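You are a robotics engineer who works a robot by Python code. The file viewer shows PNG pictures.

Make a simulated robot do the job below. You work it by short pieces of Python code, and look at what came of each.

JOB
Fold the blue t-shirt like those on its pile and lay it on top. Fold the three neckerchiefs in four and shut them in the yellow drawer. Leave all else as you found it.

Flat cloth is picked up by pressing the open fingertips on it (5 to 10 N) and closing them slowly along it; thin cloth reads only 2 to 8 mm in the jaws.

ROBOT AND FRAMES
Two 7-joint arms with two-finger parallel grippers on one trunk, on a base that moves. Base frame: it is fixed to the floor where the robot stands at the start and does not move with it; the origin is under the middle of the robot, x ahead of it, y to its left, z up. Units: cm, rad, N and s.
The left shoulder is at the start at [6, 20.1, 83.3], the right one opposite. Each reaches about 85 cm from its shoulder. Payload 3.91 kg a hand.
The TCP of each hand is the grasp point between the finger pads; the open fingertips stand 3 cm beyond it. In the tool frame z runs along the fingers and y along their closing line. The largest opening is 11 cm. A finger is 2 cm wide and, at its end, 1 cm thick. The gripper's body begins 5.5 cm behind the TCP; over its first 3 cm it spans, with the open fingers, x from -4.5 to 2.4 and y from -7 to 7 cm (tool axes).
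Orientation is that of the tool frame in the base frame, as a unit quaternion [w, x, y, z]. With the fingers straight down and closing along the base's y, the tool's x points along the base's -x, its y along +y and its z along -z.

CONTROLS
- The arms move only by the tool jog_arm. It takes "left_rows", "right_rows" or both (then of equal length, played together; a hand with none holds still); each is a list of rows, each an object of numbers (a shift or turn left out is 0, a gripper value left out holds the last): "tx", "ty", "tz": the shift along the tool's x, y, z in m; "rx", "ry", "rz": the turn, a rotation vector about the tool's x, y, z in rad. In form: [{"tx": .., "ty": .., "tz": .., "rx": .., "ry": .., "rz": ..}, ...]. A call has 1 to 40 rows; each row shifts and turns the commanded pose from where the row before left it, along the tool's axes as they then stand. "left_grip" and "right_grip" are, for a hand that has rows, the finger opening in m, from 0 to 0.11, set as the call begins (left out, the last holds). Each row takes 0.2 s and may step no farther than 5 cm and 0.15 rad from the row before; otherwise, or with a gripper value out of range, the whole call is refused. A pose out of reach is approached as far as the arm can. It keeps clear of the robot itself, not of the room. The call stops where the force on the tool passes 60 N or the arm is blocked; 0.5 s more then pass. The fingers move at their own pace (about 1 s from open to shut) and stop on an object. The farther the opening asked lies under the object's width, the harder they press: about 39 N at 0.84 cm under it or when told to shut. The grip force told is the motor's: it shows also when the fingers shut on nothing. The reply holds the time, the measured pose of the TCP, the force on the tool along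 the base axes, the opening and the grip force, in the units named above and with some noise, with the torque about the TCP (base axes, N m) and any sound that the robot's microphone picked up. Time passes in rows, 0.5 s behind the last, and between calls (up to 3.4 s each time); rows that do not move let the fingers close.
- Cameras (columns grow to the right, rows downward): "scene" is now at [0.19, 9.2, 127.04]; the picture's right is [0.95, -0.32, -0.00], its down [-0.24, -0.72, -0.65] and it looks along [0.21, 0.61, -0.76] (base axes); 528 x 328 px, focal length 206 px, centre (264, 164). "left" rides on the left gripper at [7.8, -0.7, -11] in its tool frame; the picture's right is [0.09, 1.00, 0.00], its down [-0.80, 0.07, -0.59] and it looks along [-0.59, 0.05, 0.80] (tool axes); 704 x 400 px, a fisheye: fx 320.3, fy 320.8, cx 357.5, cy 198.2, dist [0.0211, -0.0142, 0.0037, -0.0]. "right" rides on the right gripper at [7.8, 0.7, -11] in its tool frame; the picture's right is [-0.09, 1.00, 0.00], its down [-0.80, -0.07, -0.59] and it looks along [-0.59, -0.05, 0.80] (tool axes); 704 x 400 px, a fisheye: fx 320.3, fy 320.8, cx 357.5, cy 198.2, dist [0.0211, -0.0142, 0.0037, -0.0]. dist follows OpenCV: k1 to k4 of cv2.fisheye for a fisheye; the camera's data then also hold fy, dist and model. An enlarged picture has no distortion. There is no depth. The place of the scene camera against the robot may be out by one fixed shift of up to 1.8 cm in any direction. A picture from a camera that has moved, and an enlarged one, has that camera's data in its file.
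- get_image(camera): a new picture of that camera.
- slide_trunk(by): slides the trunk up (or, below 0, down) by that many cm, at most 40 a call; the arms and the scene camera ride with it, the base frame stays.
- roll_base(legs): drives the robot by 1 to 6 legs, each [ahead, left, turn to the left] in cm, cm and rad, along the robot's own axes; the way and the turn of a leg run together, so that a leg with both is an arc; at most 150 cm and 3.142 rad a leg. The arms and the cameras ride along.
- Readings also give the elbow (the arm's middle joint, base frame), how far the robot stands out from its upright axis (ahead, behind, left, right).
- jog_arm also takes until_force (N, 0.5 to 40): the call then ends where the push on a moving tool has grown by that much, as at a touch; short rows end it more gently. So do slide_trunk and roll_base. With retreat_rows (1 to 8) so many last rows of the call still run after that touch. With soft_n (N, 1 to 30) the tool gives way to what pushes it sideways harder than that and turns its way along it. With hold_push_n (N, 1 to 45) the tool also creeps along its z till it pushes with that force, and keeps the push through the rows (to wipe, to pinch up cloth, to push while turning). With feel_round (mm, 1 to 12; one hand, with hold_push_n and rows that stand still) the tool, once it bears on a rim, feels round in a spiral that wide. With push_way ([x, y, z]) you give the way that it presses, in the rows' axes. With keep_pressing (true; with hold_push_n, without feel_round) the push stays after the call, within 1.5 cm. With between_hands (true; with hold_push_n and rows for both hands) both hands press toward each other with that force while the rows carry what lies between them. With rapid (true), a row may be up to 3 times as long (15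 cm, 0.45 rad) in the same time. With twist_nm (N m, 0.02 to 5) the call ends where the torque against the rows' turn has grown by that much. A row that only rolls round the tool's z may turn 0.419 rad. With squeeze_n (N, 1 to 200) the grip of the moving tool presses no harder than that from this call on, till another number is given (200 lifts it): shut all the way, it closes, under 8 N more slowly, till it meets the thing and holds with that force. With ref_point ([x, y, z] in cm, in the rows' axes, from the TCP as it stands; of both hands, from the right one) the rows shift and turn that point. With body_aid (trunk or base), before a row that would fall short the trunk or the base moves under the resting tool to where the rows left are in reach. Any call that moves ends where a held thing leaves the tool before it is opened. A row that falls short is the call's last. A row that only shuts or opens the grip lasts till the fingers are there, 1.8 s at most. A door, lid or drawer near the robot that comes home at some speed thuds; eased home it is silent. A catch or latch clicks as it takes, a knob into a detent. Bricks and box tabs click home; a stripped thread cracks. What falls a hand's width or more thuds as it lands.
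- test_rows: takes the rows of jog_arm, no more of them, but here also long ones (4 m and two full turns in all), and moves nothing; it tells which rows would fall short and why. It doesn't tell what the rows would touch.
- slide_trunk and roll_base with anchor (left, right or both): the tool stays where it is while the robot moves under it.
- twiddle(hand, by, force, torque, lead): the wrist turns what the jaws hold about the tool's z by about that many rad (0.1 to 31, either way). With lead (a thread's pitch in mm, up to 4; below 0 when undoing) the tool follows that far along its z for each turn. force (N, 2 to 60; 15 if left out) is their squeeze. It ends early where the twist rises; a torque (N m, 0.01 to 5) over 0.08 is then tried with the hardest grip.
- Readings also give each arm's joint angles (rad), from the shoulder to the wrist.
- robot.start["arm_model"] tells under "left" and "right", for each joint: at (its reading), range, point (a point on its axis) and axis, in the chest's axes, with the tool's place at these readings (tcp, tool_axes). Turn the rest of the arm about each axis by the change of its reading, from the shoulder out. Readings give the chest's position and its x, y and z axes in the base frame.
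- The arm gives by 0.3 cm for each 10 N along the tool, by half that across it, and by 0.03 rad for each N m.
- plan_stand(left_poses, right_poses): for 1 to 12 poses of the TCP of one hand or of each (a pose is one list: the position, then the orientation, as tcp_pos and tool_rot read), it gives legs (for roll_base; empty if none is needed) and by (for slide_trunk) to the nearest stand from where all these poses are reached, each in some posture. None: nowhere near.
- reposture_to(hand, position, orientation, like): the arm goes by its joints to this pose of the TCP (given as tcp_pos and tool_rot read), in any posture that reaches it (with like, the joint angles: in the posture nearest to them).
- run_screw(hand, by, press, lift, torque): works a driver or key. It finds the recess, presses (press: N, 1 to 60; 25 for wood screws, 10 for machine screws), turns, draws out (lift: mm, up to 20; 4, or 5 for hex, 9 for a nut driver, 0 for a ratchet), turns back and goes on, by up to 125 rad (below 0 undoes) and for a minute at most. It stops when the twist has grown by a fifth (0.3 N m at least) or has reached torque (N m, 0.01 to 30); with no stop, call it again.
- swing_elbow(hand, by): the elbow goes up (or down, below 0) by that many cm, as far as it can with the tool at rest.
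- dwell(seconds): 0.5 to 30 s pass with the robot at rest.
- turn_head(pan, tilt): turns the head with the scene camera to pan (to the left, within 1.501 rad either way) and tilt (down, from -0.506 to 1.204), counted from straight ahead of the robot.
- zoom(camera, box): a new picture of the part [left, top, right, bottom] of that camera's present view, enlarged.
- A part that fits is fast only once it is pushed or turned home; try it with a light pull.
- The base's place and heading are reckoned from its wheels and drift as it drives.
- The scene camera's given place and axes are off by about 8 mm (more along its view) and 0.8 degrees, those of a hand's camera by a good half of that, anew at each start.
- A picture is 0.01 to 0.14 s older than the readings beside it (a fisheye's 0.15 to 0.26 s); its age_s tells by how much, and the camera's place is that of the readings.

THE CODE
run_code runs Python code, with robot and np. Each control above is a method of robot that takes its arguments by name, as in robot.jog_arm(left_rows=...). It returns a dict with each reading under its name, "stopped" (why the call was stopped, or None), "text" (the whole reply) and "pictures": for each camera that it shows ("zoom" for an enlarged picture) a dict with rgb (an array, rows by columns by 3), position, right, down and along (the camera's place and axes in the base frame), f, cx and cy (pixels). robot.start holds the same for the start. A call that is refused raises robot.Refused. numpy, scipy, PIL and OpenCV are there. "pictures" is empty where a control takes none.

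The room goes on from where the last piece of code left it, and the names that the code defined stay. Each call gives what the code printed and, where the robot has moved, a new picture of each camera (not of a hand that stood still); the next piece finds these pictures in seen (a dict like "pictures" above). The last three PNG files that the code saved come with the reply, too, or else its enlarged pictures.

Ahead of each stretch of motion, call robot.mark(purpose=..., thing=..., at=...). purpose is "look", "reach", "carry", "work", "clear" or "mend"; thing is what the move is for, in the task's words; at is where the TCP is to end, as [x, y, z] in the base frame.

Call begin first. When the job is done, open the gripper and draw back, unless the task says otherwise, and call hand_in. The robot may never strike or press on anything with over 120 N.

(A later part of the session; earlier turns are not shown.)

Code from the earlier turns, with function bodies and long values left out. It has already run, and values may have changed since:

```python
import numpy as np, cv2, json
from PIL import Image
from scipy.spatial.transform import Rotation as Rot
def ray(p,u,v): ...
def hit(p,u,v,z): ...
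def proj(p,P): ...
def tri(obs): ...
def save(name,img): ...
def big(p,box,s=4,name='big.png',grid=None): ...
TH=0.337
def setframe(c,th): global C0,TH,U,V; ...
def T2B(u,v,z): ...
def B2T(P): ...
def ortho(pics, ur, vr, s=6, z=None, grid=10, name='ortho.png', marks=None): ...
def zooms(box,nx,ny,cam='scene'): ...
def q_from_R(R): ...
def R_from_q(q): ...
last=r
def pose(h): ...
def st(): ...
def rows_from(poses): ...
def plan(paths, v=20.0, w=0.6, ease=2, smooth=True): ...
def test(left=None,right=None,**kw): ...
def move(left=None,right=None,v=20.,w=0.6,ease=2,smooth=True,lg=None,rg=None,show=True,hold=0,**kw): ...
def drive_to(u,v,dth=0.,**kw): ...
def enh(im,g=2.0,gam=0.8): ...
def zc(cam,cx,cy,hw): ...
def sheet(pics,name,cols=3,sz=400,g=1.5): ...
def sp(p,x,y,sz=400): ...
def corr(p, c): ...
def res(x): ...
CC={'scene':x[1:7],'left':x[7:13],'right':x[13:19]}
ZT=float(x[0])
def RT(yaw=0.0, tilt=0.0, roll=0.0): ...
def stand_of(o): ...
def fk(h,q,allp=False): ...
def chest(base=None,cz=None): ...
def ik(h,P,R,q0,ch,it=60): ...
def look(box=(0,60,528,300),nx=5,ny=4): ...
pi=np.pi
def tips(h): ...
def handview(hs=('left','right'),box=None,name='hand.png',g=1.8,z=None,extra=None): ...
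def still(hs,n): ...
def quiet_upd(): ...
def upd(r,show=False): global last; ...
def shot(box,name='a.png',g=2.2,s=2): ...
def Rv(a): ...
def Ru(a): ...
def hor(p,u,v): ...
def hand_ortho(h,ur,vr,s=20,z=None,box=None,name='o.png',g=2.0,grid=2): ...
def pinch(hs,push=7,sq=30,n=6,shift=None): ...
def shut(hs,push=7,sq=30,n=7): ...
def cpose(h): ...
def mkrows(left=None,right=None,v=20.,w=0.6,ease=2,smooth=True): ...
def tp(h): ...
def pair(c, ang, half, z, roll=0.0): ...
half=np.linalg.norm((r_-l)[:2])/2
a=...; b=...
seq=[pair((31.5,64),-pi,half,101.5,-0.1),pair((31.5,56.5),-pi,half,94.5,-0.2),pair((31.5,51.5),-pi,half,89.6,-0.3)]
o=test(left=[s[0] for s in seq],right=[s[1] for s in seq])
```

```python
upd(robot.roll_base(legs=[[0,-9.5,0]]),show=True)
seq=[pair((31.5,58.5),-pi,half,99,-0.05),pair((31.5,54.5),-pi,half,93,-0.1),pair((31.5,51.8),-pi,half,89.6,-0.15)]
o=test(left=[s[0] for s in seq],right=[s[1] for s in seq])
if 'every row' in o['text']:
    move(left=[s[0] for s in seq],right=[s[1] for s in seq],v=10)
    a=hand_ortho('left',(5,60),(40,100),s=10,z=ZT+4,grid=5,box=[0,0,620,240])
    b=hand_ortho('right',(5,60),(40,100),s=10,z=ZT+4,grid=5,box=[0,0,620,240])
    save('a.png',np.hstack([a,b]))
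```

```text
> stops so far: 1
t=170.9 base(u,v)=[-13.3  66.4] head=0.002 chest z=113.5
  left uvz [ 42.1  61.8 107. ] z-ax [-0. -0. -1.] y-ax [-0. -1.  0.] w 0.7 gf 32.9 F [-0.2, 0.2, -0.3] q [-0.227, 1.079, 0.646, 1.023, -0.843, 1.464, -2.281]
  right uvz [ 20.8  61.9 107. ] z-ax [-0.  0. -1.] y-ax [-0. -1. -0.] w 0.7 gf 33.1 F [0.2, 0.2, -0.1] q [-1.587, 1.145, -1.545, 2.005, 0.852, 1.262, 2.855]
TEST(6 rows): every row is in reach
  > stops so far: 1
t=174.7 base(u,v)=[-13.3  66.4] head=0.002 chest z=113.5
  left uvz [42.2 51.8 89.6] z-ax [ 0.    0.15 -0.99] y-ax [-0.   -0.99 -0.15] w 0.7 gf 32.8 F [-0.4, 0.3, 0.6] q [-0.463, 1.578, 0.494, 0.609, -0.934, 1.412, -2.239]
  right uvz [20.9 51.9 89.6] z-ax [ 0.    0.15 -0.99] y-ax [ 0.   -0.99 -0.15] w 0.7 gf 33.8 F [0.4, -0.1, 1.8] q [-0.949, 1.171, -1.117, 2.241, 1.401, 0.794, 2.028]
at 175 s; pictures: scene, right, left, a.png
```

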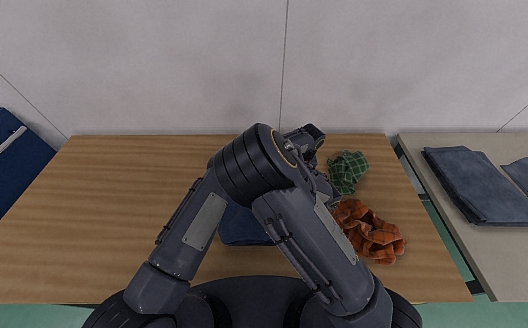

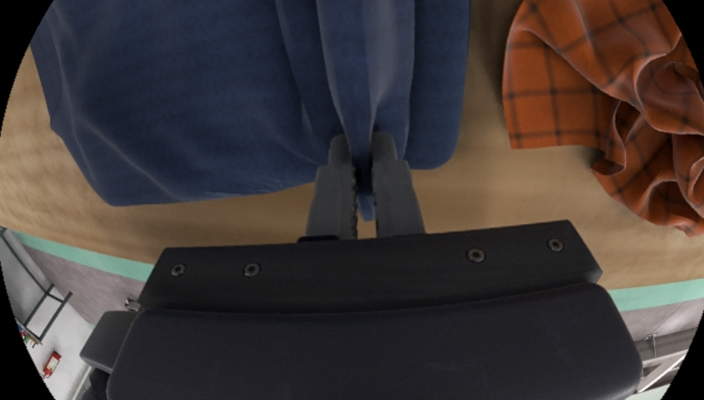

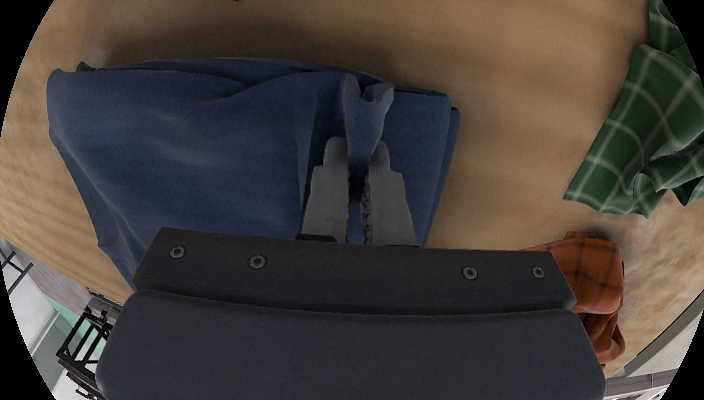

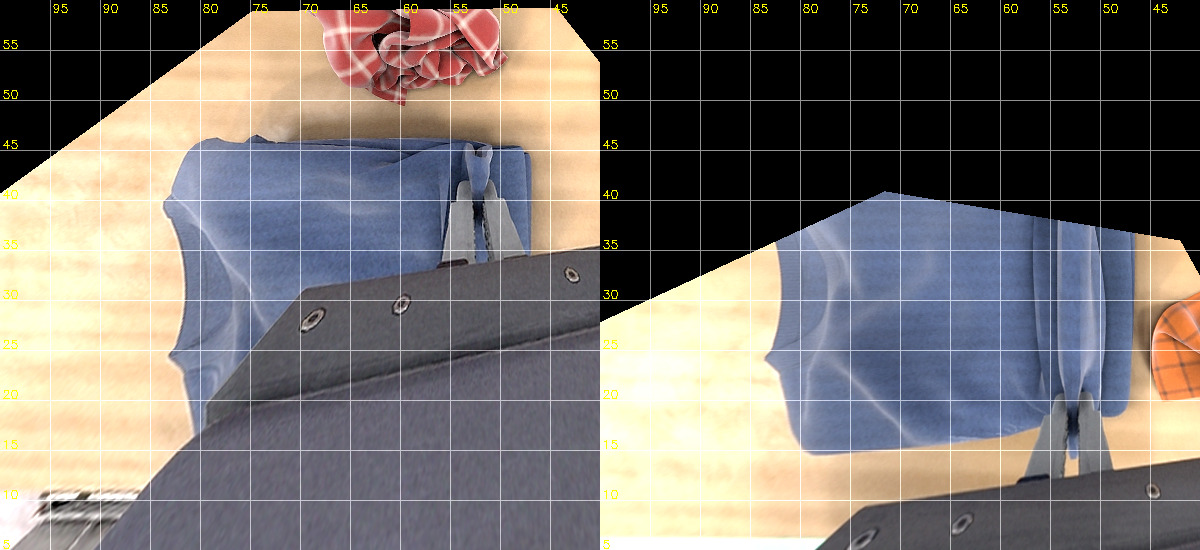

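```python
robot.mark(purpose='clear',thing='blue t-shirt',at=list(T2B(31.5,47,100)))
seq=[pair((31.5,51.0),-pi,half,89.3,-0.15),pair((31.5,49.3),-pi,half,89.4,-0.12)]
move(left=[s[0] for s in seq],right=[s[1] for s in seq],v=2.5,lg=6,rg=6)
```

```text
> stops so far: 1
t=176.8 base(u,v)=[-13.3  66.4] head=0.002 chest z=113.4
  left uvz [42.1 49.3 89.3] z-ax [-0.    0.13 -0.99] y-ax [ 0.   -0.99 -0.13] w 5.95 gf 0.1 F [0.0, 0.4, 0.0] q [-0.524, 1.655, 0.506, 0.45, -0.915, 1.449, -2.274]
  right uvz [20.9 49.3 89.4] z-ax [ 0.    0.12 -0.99] y-ax [ 0.   -0.99 -0.12] w 6.0 gf 0.1 F [0.0, 0.3, 0.5] q [-0.899, 1.175, -1.152, 2.244, 1.389, 0.792, 1.967]
at 177 s; pictures: scene, right, left
```

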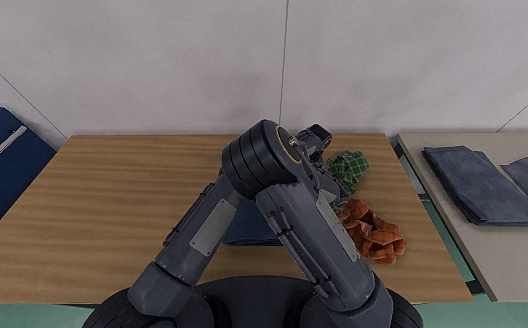

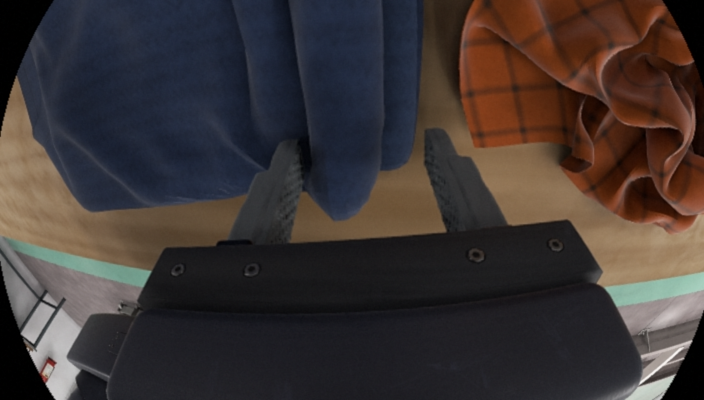

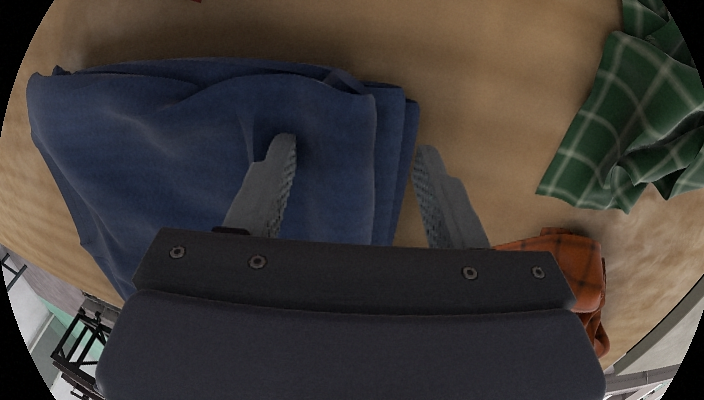

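```python
def rel(x,y,z):
    bx,by,t=last['robot x, y, heading']; return np.array([bx+x*np.cos(t)-y*np.sin(t),by+x*np.sin(t)+y*np.cos(t),z])
LW=[(T2B(42,48.5,93),RT(-pi,0,-0.08)),(T2B(39,58,103),RT(-2.7)),(T2B(30,85,111),RT(-1.5)),(rel(31,41.6,115),RT(-0.3))]
RW=[(T2B(20.9,48.3,93),RT(-pi,0,-0.08)),(T2B(20,42,103),RT(-2.7)),(T2B(19,32,111),RT(-1.5)),(rel(31,-41.6,115),RT(-0.3))]
o=test(left=LW,right=RW)
if 'every row' in o['text']:
    move(left=LW,right=RW,v=18,w=0.7)
    z=shot([190,150,350,260],g=2.0)
```

```text
TEST(25 rows): every row is in reach
  > stops so far: 1
t=183.2 base(u,v)=[-13.3  66.4] head=0.002 chest z=113.4
  left uvz [ 17.6 108.3 114.6] z-ax [ 0.01 -0.   -1.  ] y-ax [ 0.3   0.95 -0.  ] w 5.95 gf 0.0 F [0.2, 0.1, 0.0] q [0.517, -0.077, 0.028, 1.833, -0.321, 1.229, -0.71]
  right uvz [ 17.6  24.9 114.9] z-ax [ 0.  0. -1.] y-ax [0.3  0.95 0.  ] w 6.0 gf 0.1 F [-0.2, -0.2, 0.0] q [-1.506, 0.187, -2.124, 1.84, -0.134, 1.199, -0.267]
at 183 s; pictures: scene, right, left, a.png
```

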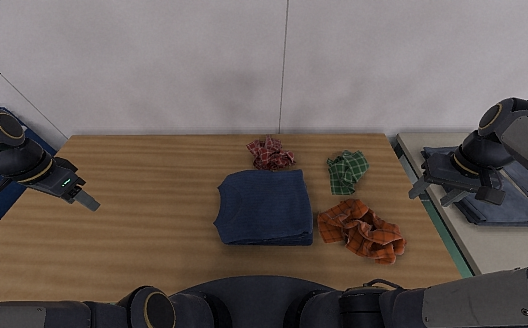

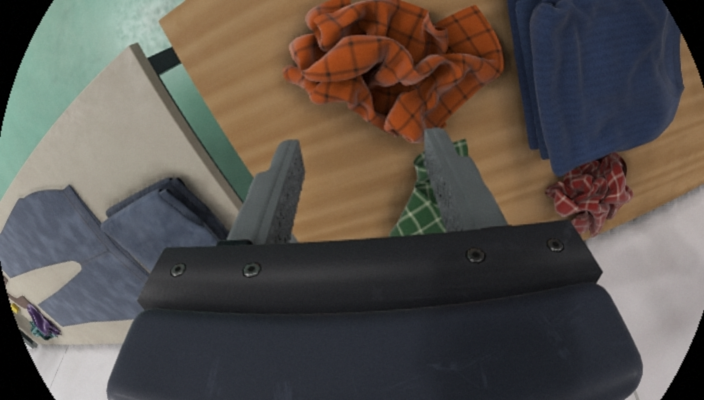

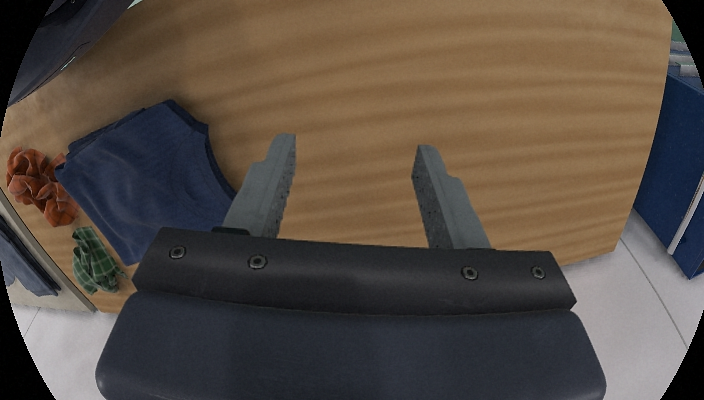

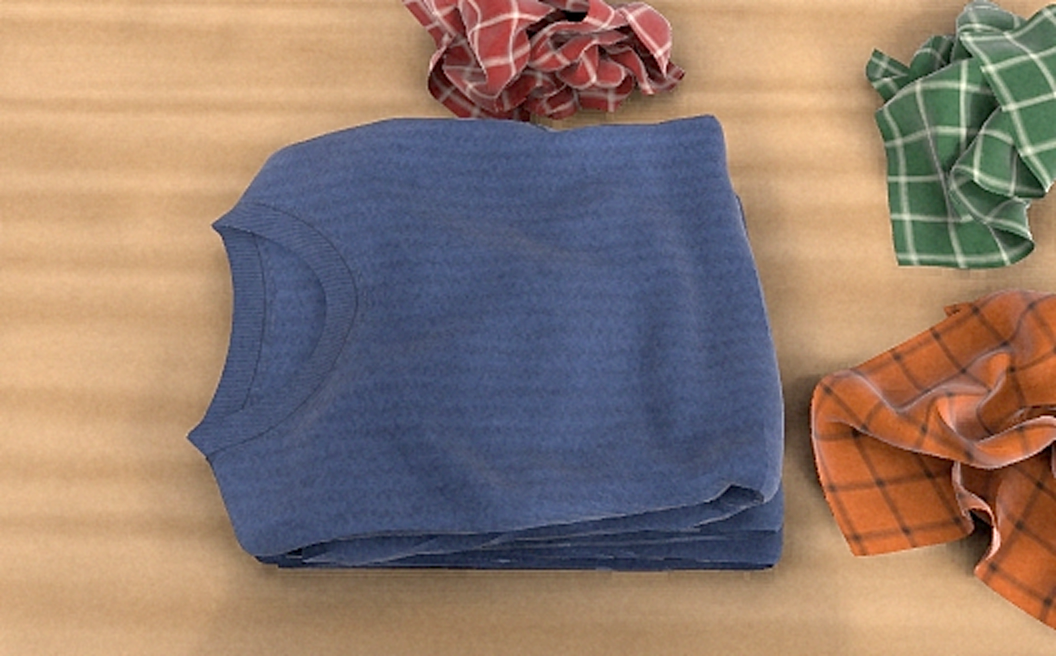

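```python
a=robot.zoom(camera='left',box=[50,85,250,275])['pictures']['zoom']
b=robot.zoom(camera='right',box=[495,0,695,190])['pictures']['zoom']
save('a.png',enh(np.hstack([a['rgb'],b['rgb']]),2.0))
Z=look((205,160,325,255),2,2)
o=ortho(Z,(10,52),(40,90),s=18,grid=5,z=ZT+5.5,name='o.png'); save('o.png',enh(np.array(Image.open('o.png')),2.0))
SH=dict(l=corr(a,CC['left']),r=corr(b,CC['right']),s=z)
```

```text
at 183 s; pictures: a.png, o.png
```

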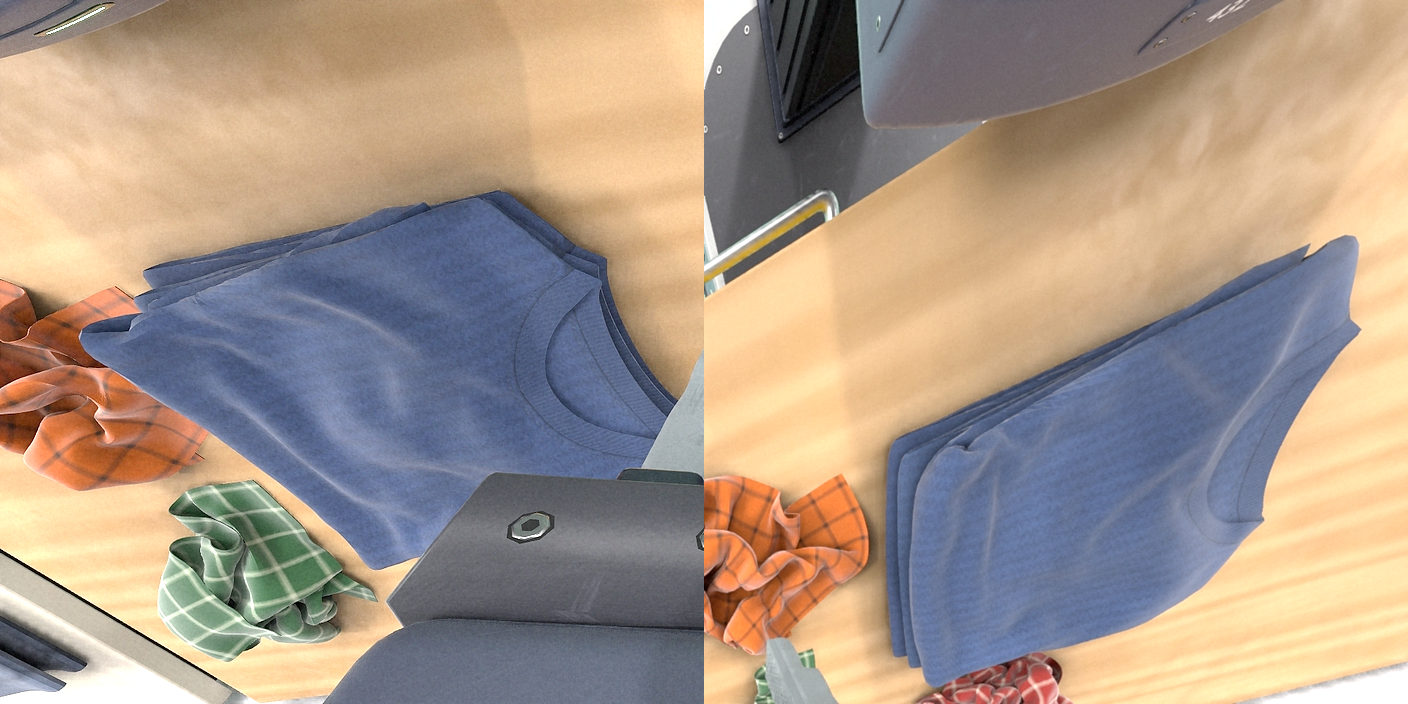

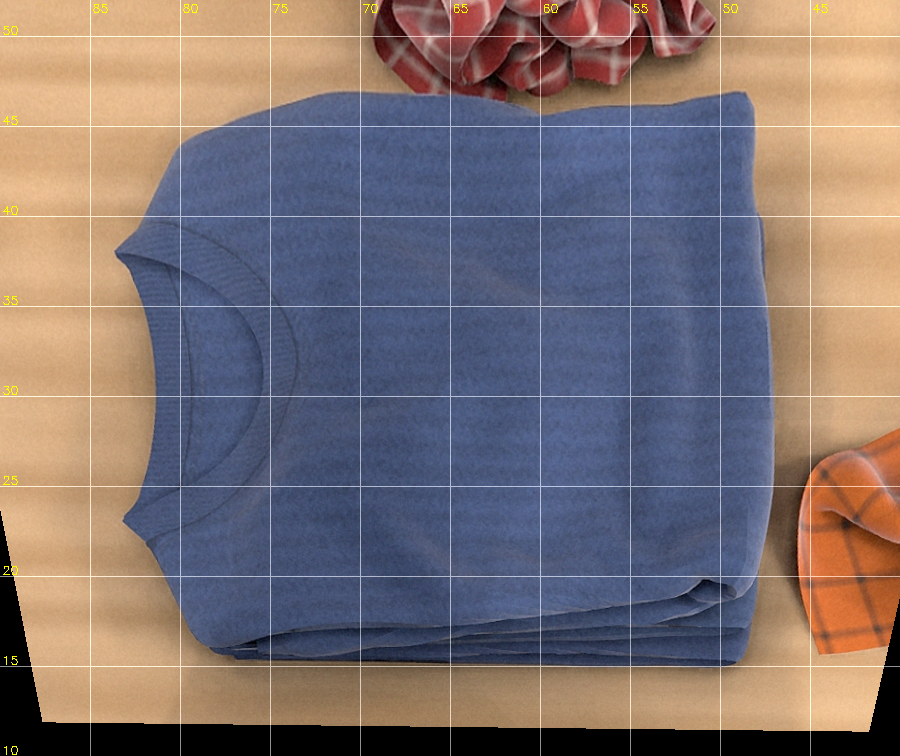

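```python
def gray_hp(im,s1=1.2,s2=6):
    g=im.astype(np.float32).mean(2); g=np.log(g+8)
    return cv2.GaussianBlur(g,(0,0),s1)-cv2.GaussianBlur(g,(0,0),s2)
def heightmap(A,B,ur,vr,zs,s=8,win=14):
    best=None
    for z in zs:
        a=gray_hp(ortho(A,ur,vr,s=s,z=z,grid=0,name=None)); b=gray_hp(ortho(B,ur,vr,s=s,z=z,grid=0,name=None))
        G=lambda x:cv2.GaussianBlur(x,(0,0),win)
        n=G(a*b)/np.sqrt(G(a*a)*G(b*b)+1e-12)
        if best is None: best=n; H=np.full(n.shape,z,float)
        else:
            m=n>best; H[m]=z; best=np.maximum(best,n)
    return H,best
ZL=[corr(robot.zoom(camera='left',box=b)['pictures']['zoom'],CC['left']) for b in ([50,90,160,200],[130,90,240,200],[70,170,180,280],[140,150,250,260])]
ZR=[corr(robot.zoom(camera='right',box=b)['pictures']['zoom'],CC['right']) for b in ([510,0,620,110],[590,0,700,110],[520,70,630,180],[590,60,700,170])]
ZS=look((210,165,320,250),3,3)
for nm,B in(('L',ZL),('R',ZR)):
    H,q=heightmap(ZS,B,(16,46),(48,84),np.arange(82,90.1,0.2))
    print(nm); print(np.round(H[16::24,16::24],1)); print(np.round(q[16::24,16::24],1))
```

```text
L
[[84.2 83.4 86.8 86.8 82.  85.2 83.2 83.  82.  89.  87.2 87.2]
 [85.2 83.8 85.4 85.4 82.  83.8 85.6 86.4 86.4 86.8 87.  87. ]
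 [85.  85.  86.  86.  82.  82.  86.4 86.4 86.4 86.6 86.8 86.8]
 [82.  85.2 85.2 86.2 86.2 86.8 86.8 86.8 86.6 86.6 86.6 86.8]
 [82.2 85.2 85.2 85.2 86.6 87.  87.2 87.2 87.2 86.6 86.6 86.6]
 [82.6 90.  85.  85.8 87.2 86.8 86.8 86.8 86.  86.2 86.8 86.8]
 [82.8 90.  84.8 85.8 87.4 87.2 86.6 86.2 86.  87.4 87.2 87.6]
 [83.  90.  85.  86.6 87.4 87.2 87.  86.2 86.6 86.6 87.6 88. ]
 [82.  82.  86.4 86.4 86.6 87.2 87.2 86.8 86.6 87.6 87.8 88.4]
 [82.  82.  86.4 86.4 86.6 87.2 87.8 86.4 86.4 82.  82.6 82.6]]
[[0.1 0.2 0.2 0.3 0.2 0.1 0.3 0.1 0.3 0.4 0.7 0.8]
 [0.1 0.1 0.2 0.3 0.2 0.1 0.  0.1 0.3 0.4 0.7 0.9]
 [0.1 0.2 0.3 0.3 0.2 0.2 0.2 0.4 0.4 0.5 0.7 0.9]
 [0.4 0.4 0.6 0.4 0.3 0.2 0.4 0.5 0.5 0.6 0.8 0.9]
 [0.6 0.2 0.7 0.3 0.4 0.5 0.6 0.6 0.4 0.6 0.8 0.8]
 [0.7 0.3 0.4 0.3 0.3 0.5 0.6 0.6 0.5 0.5 0.7 0.8]
 [0.6 0.2 0.3 0.3 0.5 0.5 0.5 0.6 0.5 0.4 0.6 0.7]
 [0.3 0.3 0.2 0.4 0.5 0.6 0.6 0.4 0.5 0.5 0.5 0.5]
 [0.6 0.4 0.6 0.6 0.6 0.7 0.7 0.6 0.5 0.2 0.6 0.5]
 [0.8 0.6 0.9 0.8 0.8 0.7 0.8 0.7 0.6 0.4 0.4 0.4]]
R
[[84.8 86.  86.6 87.4 87.4 87.  86.8 86.8 87.  87.  86.4 85.6]
 [84.4 84.6 86.6 87.4 82.8 83.6 86.  87.  87.2 87.2 86.6 85.2]
 [84.  84.2 83.2 87.8 87.  84.6 87.6 87.2 87.2 87.8 89.  84.8]
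 [84.  84.2 83.2 87.6 87.2 87.  87.  82.  87.2 88.4 89.  86.6]
 [84.2 84.2 85.2 87.2 87.2 89.6 89.4 83.  84.2 84.4 89.  89.2]
 [84.2 84.2 88.8 86.8 86.8 86.8 86.6 85.8 86.4 84.2 89.  89.2]
 [84.2 84.2 83.6 86.8 86.8 86.4 85.8 85.6 86.4 84.2 89.2 90. ]
 [84.  84.2 85.6 86.  86.  86.4 86.  85.6 86.8 87.4 87.6 90. ]
 [87.8 82.  82.4 84.6 85.6 85.8 86.2 86.4 86.4 87.  87.4 87.4]
 [82.4 82.2 82.  84.6 86.2 86.2 86.4 86.4 86.  86.  87.4 83.4]]
[[0.7 0.5 0.6 0.7 0.5 0.1 0.  0.2 0.5 0.2 0.2 0.7]
 [0.6 0.5 0.2 0.3 0.2 0.1 0.1 0.2 0.4 0.2 0.1 0.5]
 [0.8 0.6 0.3 0.2 0.  0.  0.2 0.3 0.4 0.3 0.1 0.3]
 [0.8 0.6 0.4 0.2 0.2 0.1 0.2 0.3 0.2 0.3 0.3 0.3]
 [0.9 0.6 0.4 0.2 0.2 0.3 0.2 0.4 0.4 0.3 0.3 0.3]
 [0.9 0.6 0.4 0.3 0.4 0.4 0.4 0.3 0.3 0.3 0.4 0.4]
 [0.9 0.5 0.2 0.4 0.4 0.5 0.5 0.5 0.3 0.3 0.3 0.4]
 [0.7 0.5 0.3 0.3 0.3 0.4 0.4 0.5 0.4 0.4 0.3 0.1]
 [0.3 0.4 0.4 0.5 0.6 0.6 0.7 0.8 0.7 0.5 0.4 0.2]
 [0.5 0.6 0.5 0.5 0.9 0.9 0.9 0.8 0.8 0.6 0.4 0.4]]
at 183 s; pictures: 421_zoom.png, 422_zoom.png, 423_zoom.png
```

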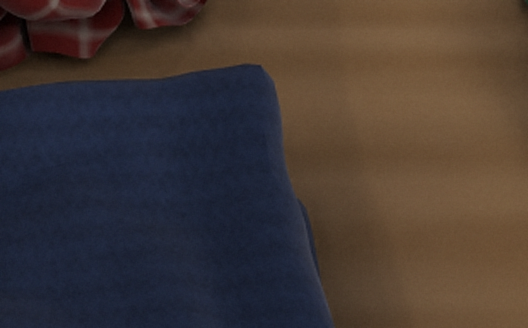

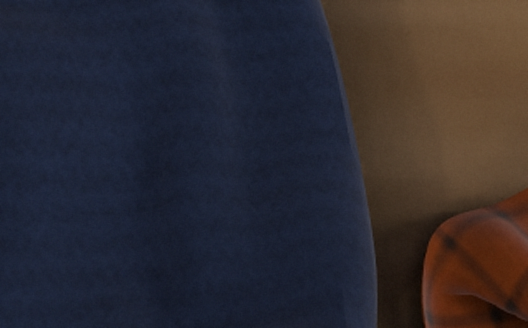

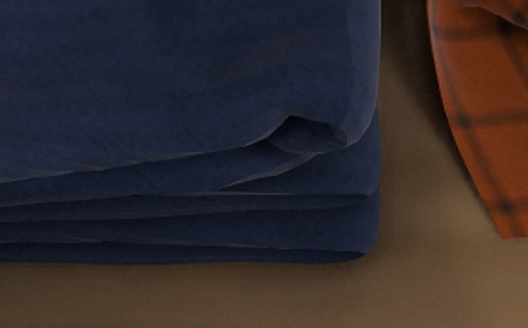

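```python
zo=shot([312,192,412,268],name='a.png',g=1.6)
zg=shot([310,143,400,199],name='b.png',g=1.8)
zr=shot([232,128,312,178],name='c.png',g=1.8)
```

```text
at 183 s; pictures: a.png, b.png, c.png
```

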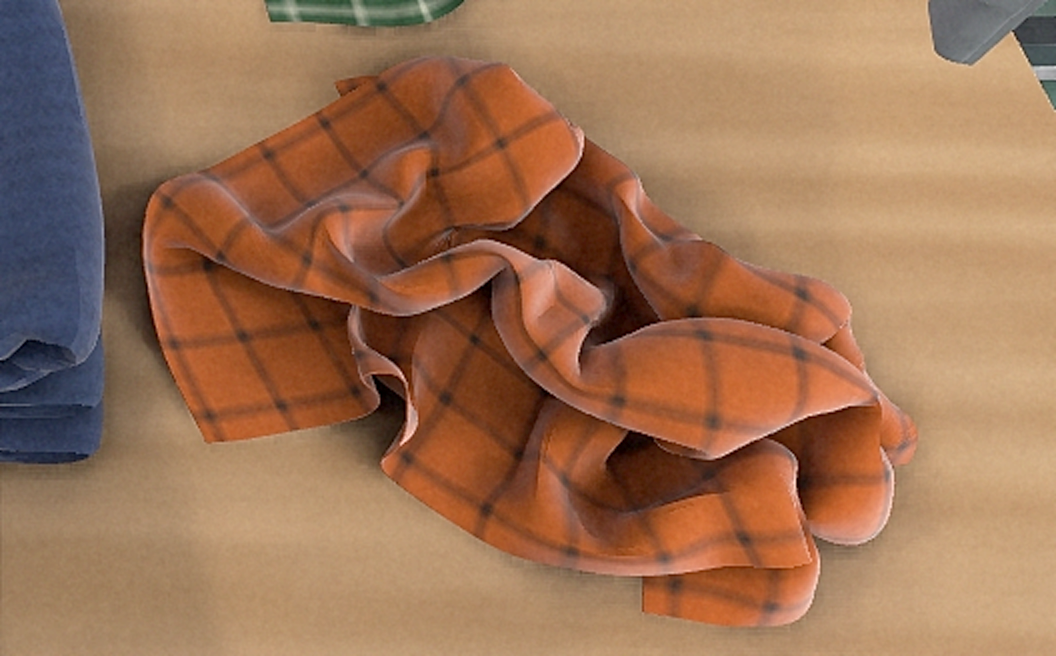

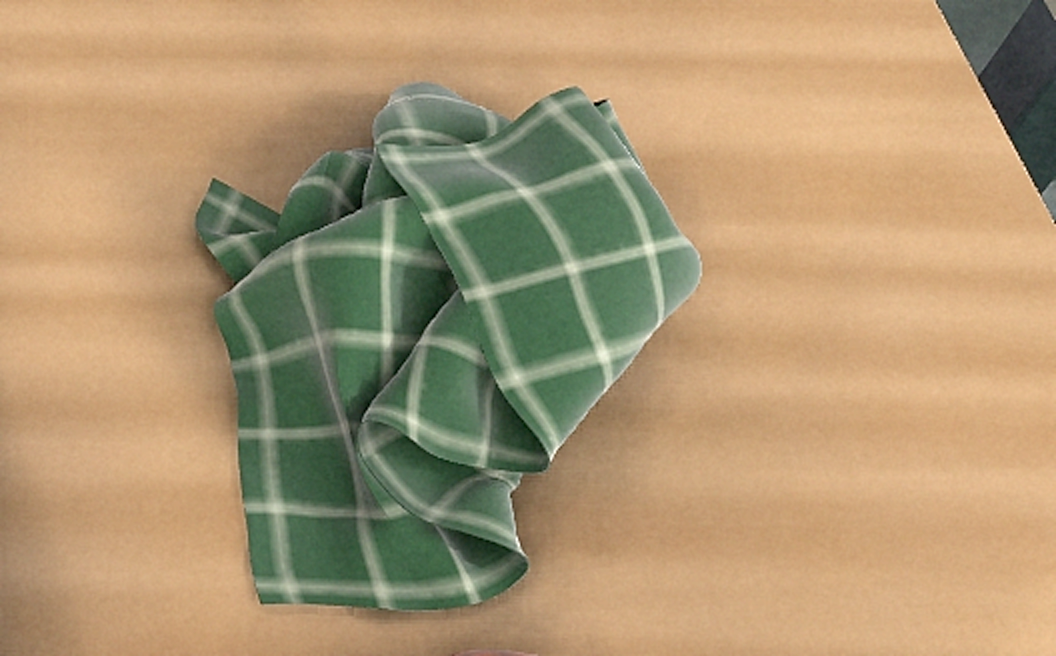

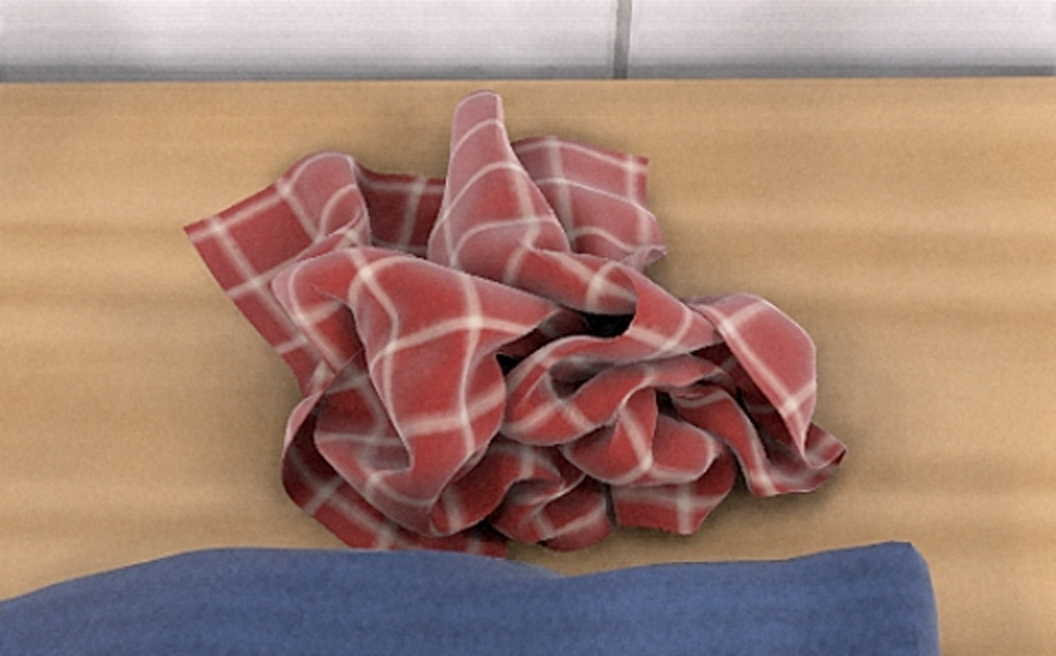

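```python
a=robot.zoom(camera='right',box=[270,0,400,130])['pictures']['zoom']
b=robot.zoom(camera='right',box=[380,0,520,150])['pictures']['zoom']
save('a.png',enh(np.hstack([a['rgb'],b['rgb']]),1.4))
Z=look((310,140,420,270),2,3)
o=ortho(Z,(5,68),(8,50),s=16,grid=5,z=ZT+1.5,name='o.png'); save('o.png',enh(np.array(Image.open('o.png')),1.6))
```

```text
at 183 s; pictures: a.png, o.png
```

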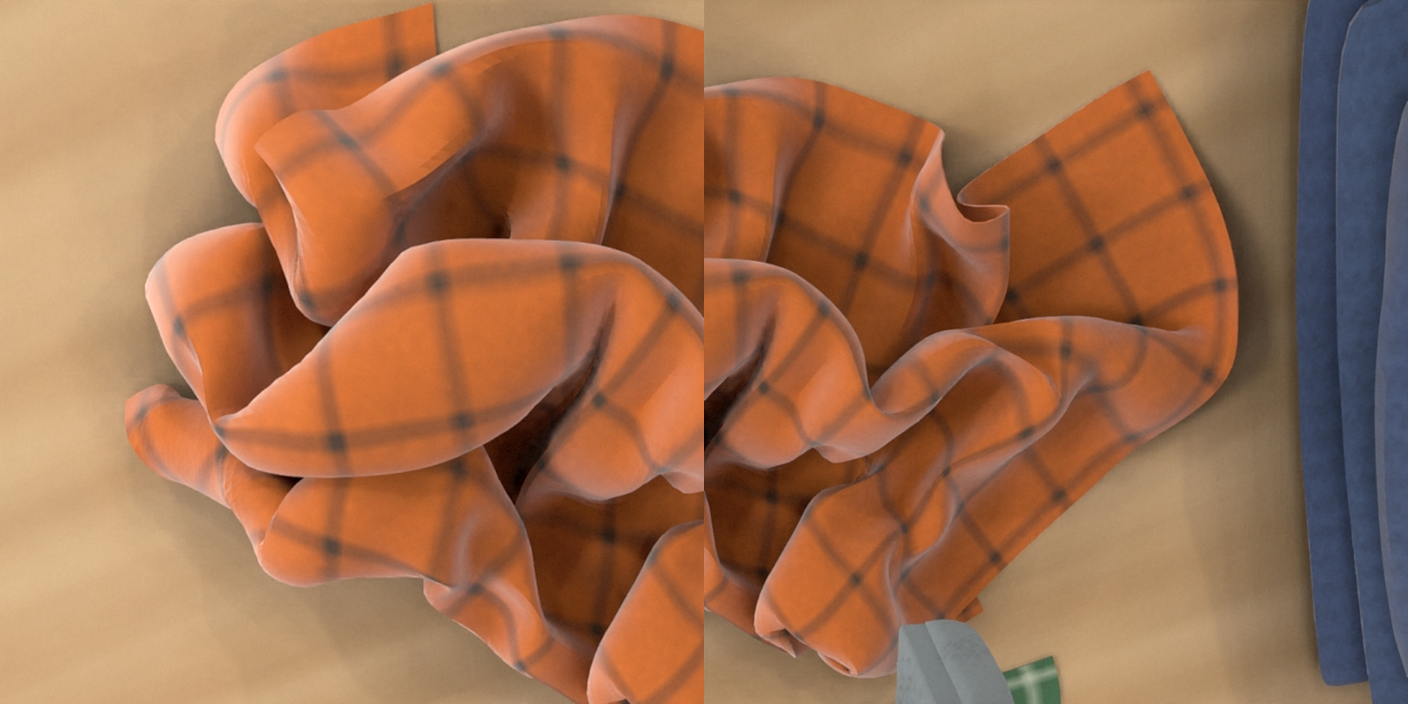

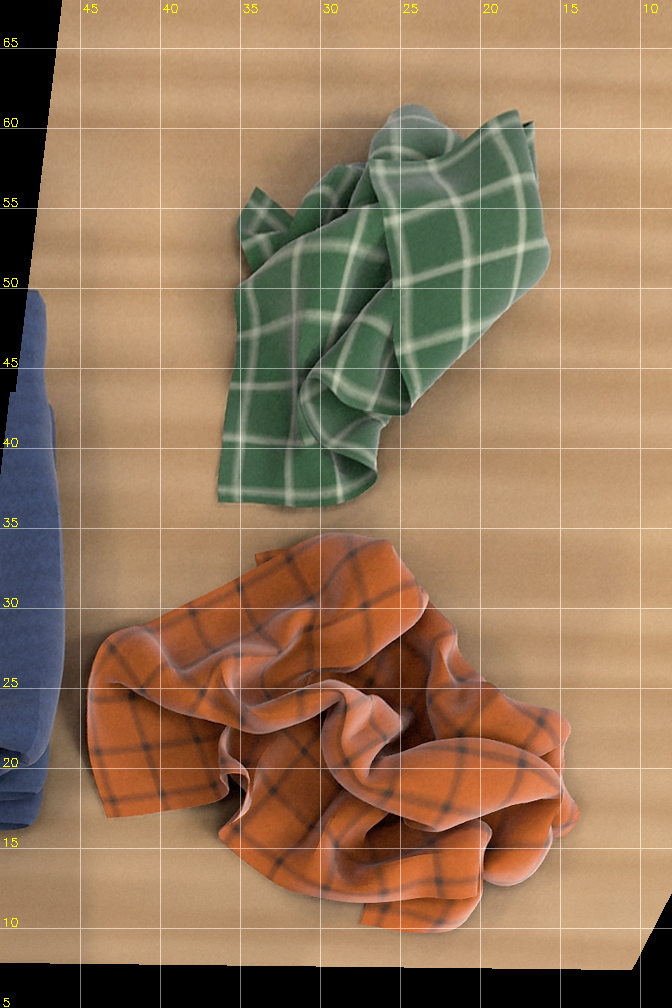

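```python
robot.mark(purpose='reach',thing='orange neckerchief',at=list(T2B(19.9,42.1,83)))
drive_to(-27,40)
Z=look((215,170,345,250),2,2)
o=ortho(Z,(0,42),(8,52),s=22,grid=5,z=ZT+0.1,name='o.png'); save('o.png',enh(np.array(Image.open('o.png')),1.6))
```

```text
leg [-1.3682e+01 -2.6352e+01 -2.0000e-03]
  > stops so far: 1
t=185.5 base(u,v)=[-26.7  40.1] head=-0.001 chest z=113.4
  left uvz [  4.2  82.1 114.6] z-ax [ 0.   -0.01 -1.  ] y-ax [ 0.31  0.95 -0.  ] w 5.95 gf 0.1 F [0.1, 0.1, -0.1] q [0.517, -0.073, 0.028, 1.829, -0.319, 1.232, -0.71]
  right uvz [  3.7  -1.3 114.9] z-ax [ 0.  0. -1.] y-ax [0.31 0.95 0.  ] w 6.0 gf 0.0 F [-0.1, -0.1, 0.4] q [-1.506, 0.185, -2.124, 1.84, -0.134, 1.199, -0.267]
at 186 s; pictures: scene, right, left, o.png
```

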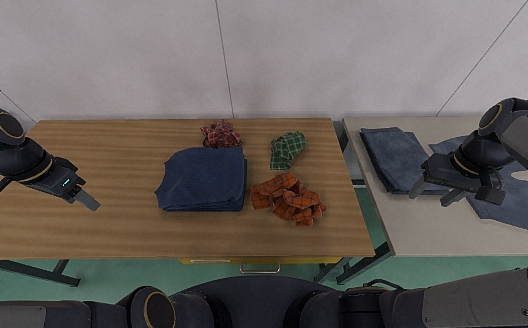

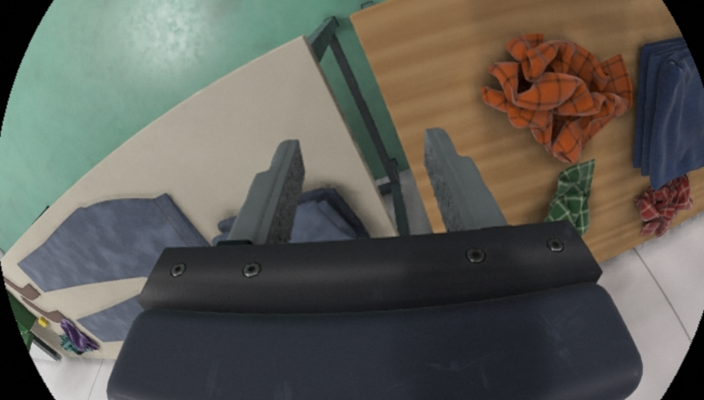

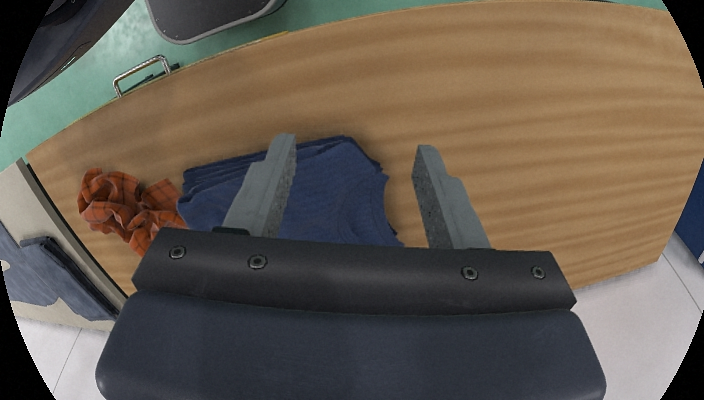

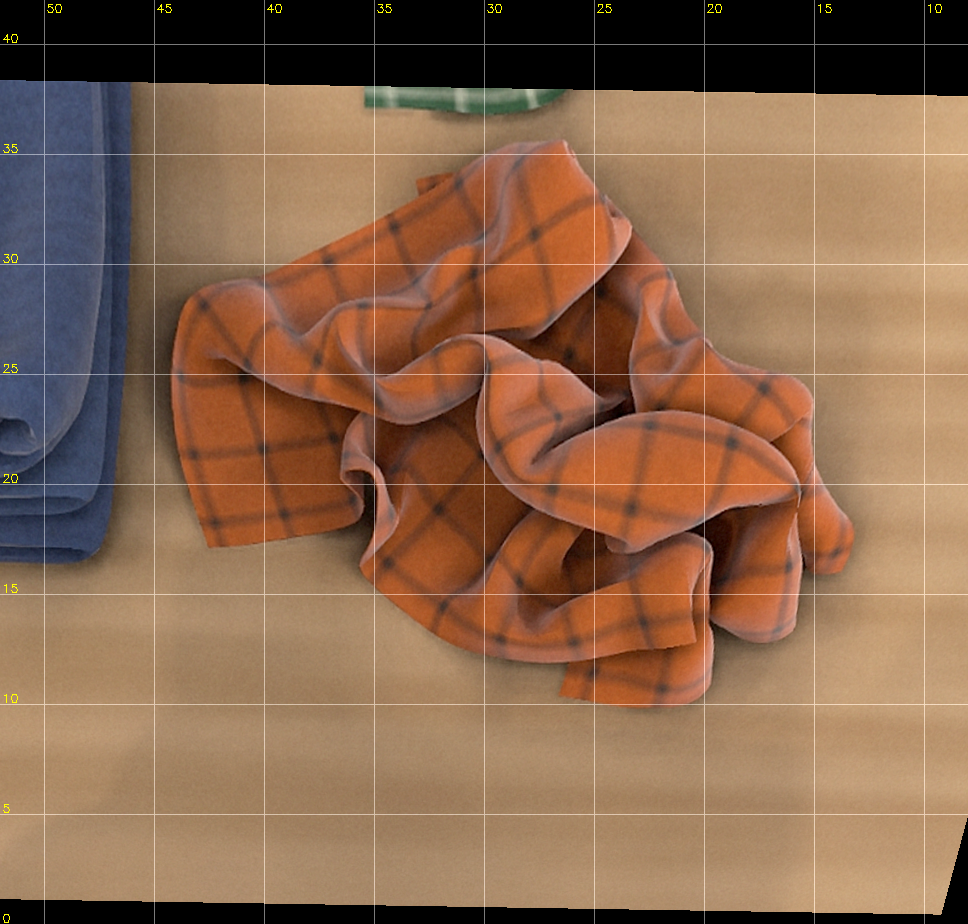

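```python
z1=robot.zoom(camera='scene',box=[285,200,330,228])['pictures']['zoom']
z2=robot.zoom(camera='right',box=[485,25,555,95])['pictures']['zoom']
z3=robot.zoom(camera='left',box=[70,160,150,240])['pictures']['zoom']
z4=robot.zoom(camera='right',box=[570,45,640,115])['pictures']['zoom']
save('a.png',enh(cv2.resize(z1['rgb'],None,fx=2,fy=2,interpolation=cv2.INTER_CUBIC),1.5))
save('b.png',enh(np.hstack([z2['rgb'],z3['rgb']]),1.4))
save('c.png',enh(z4['rgb'],1.4))
```

```text
at 186 s; pictures: a.png, b.png, c.png
```

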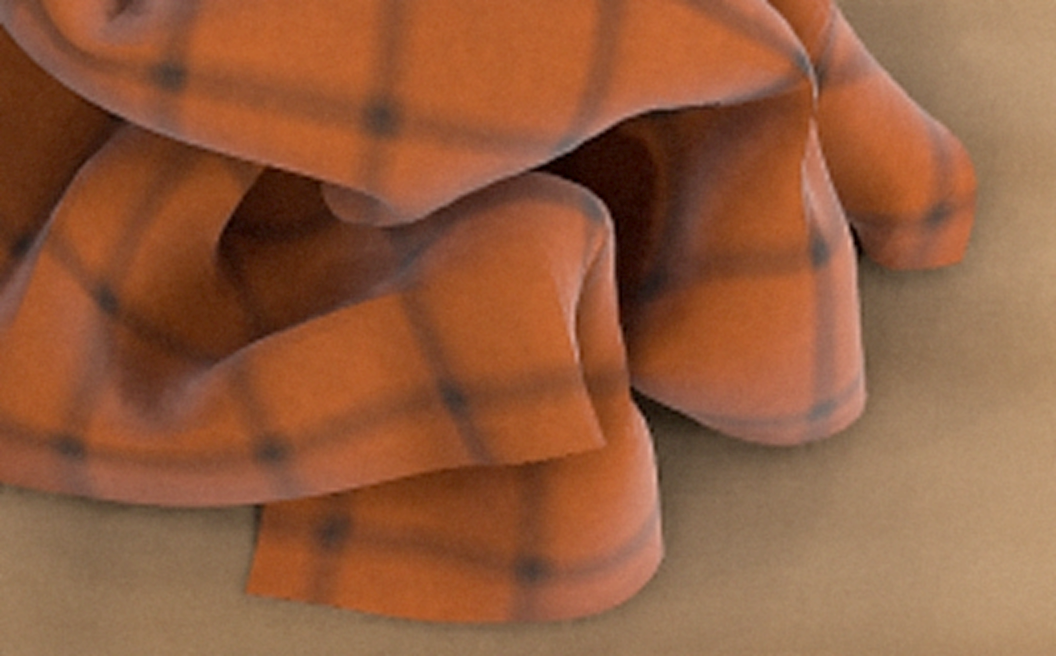

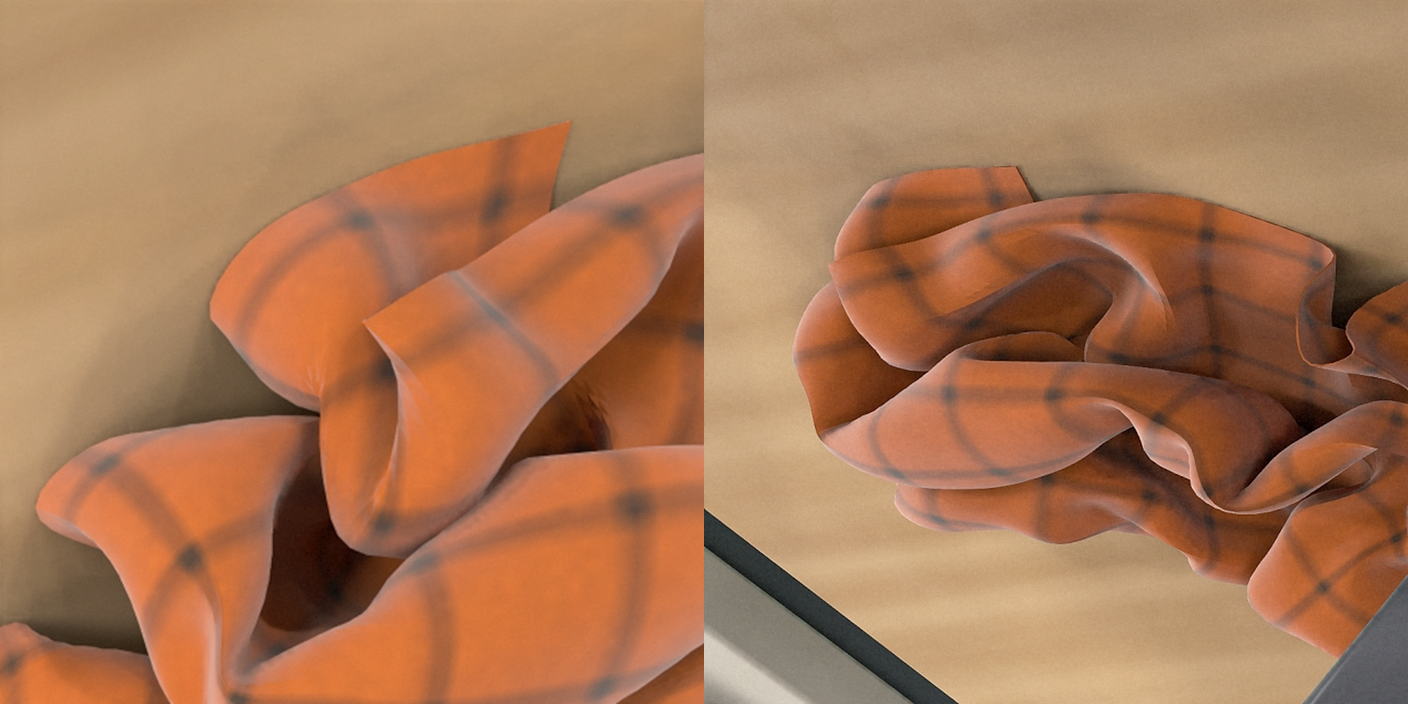

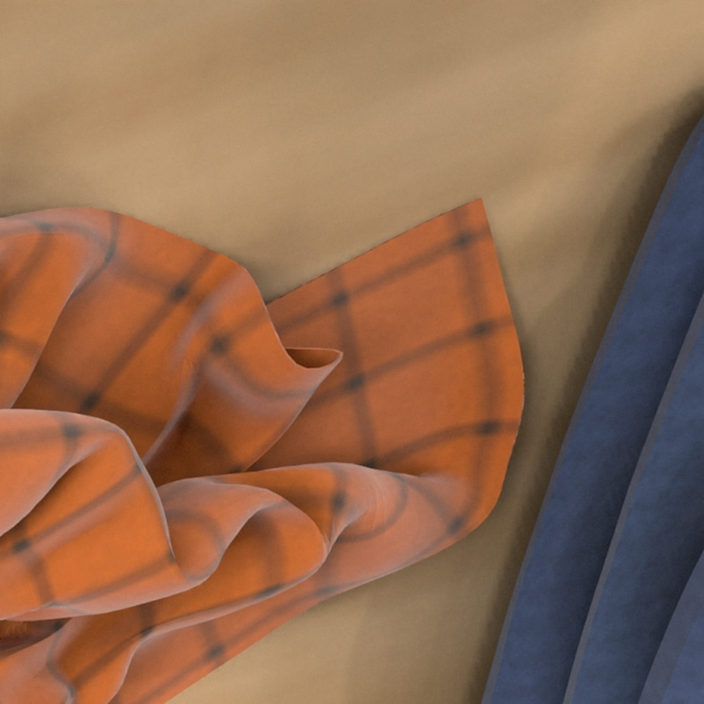

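```python
RA=RT(-pi/2+0.17); A0=(20.1,41.6)
LW=[(T2B(14,55,102),RT(-1.0)),(T2B(19.6,42.3,92),RA),(T2B(*A0,85.5),RA)]
RW=[(T2B(5,8,108),RT(-0.2)),(T2B(6,16,101),RT(-0.1)),(T2B(6,18,99),RT(0))]
o=test(left=LW,right=RW)
if 'every row' in o['text']:
    move(left=LW,right=RW,lg=3.2,rg=3.2,v=18)
    HV=handview(('left',),z=ZT+0.1,g=1.3)
```

```text
TEST(14 rows): every row is in reach
  > stops so far: 1
t=190.3 base(u,v)=[-26.7  40.1] head=-0.001 chest z=113.3
  left uvz [20.1 41.6 85.5] z-ax [-0.  0. -1.] y-ax [ 0.99  0.17 -0.  ] w 3.33 gf 0.0 F [0.2, 0.2, -0.1] q [-0.162, 1.131, 0.26, 1.59, -0.89, 0.764, -0.349]
  right uvz [ 6. 18. 99.] z-ax [-0.  0. -1.] y-ax [0. 1. 0.] w 3.3 gf 0.1 F [0.4, -0.2, 0.3] q [-2.164, -0.627, -1.916, 2.26, -1.101, 1.115, 0.96]
at 190 s; pictures: scene, right, left, hand.png
```

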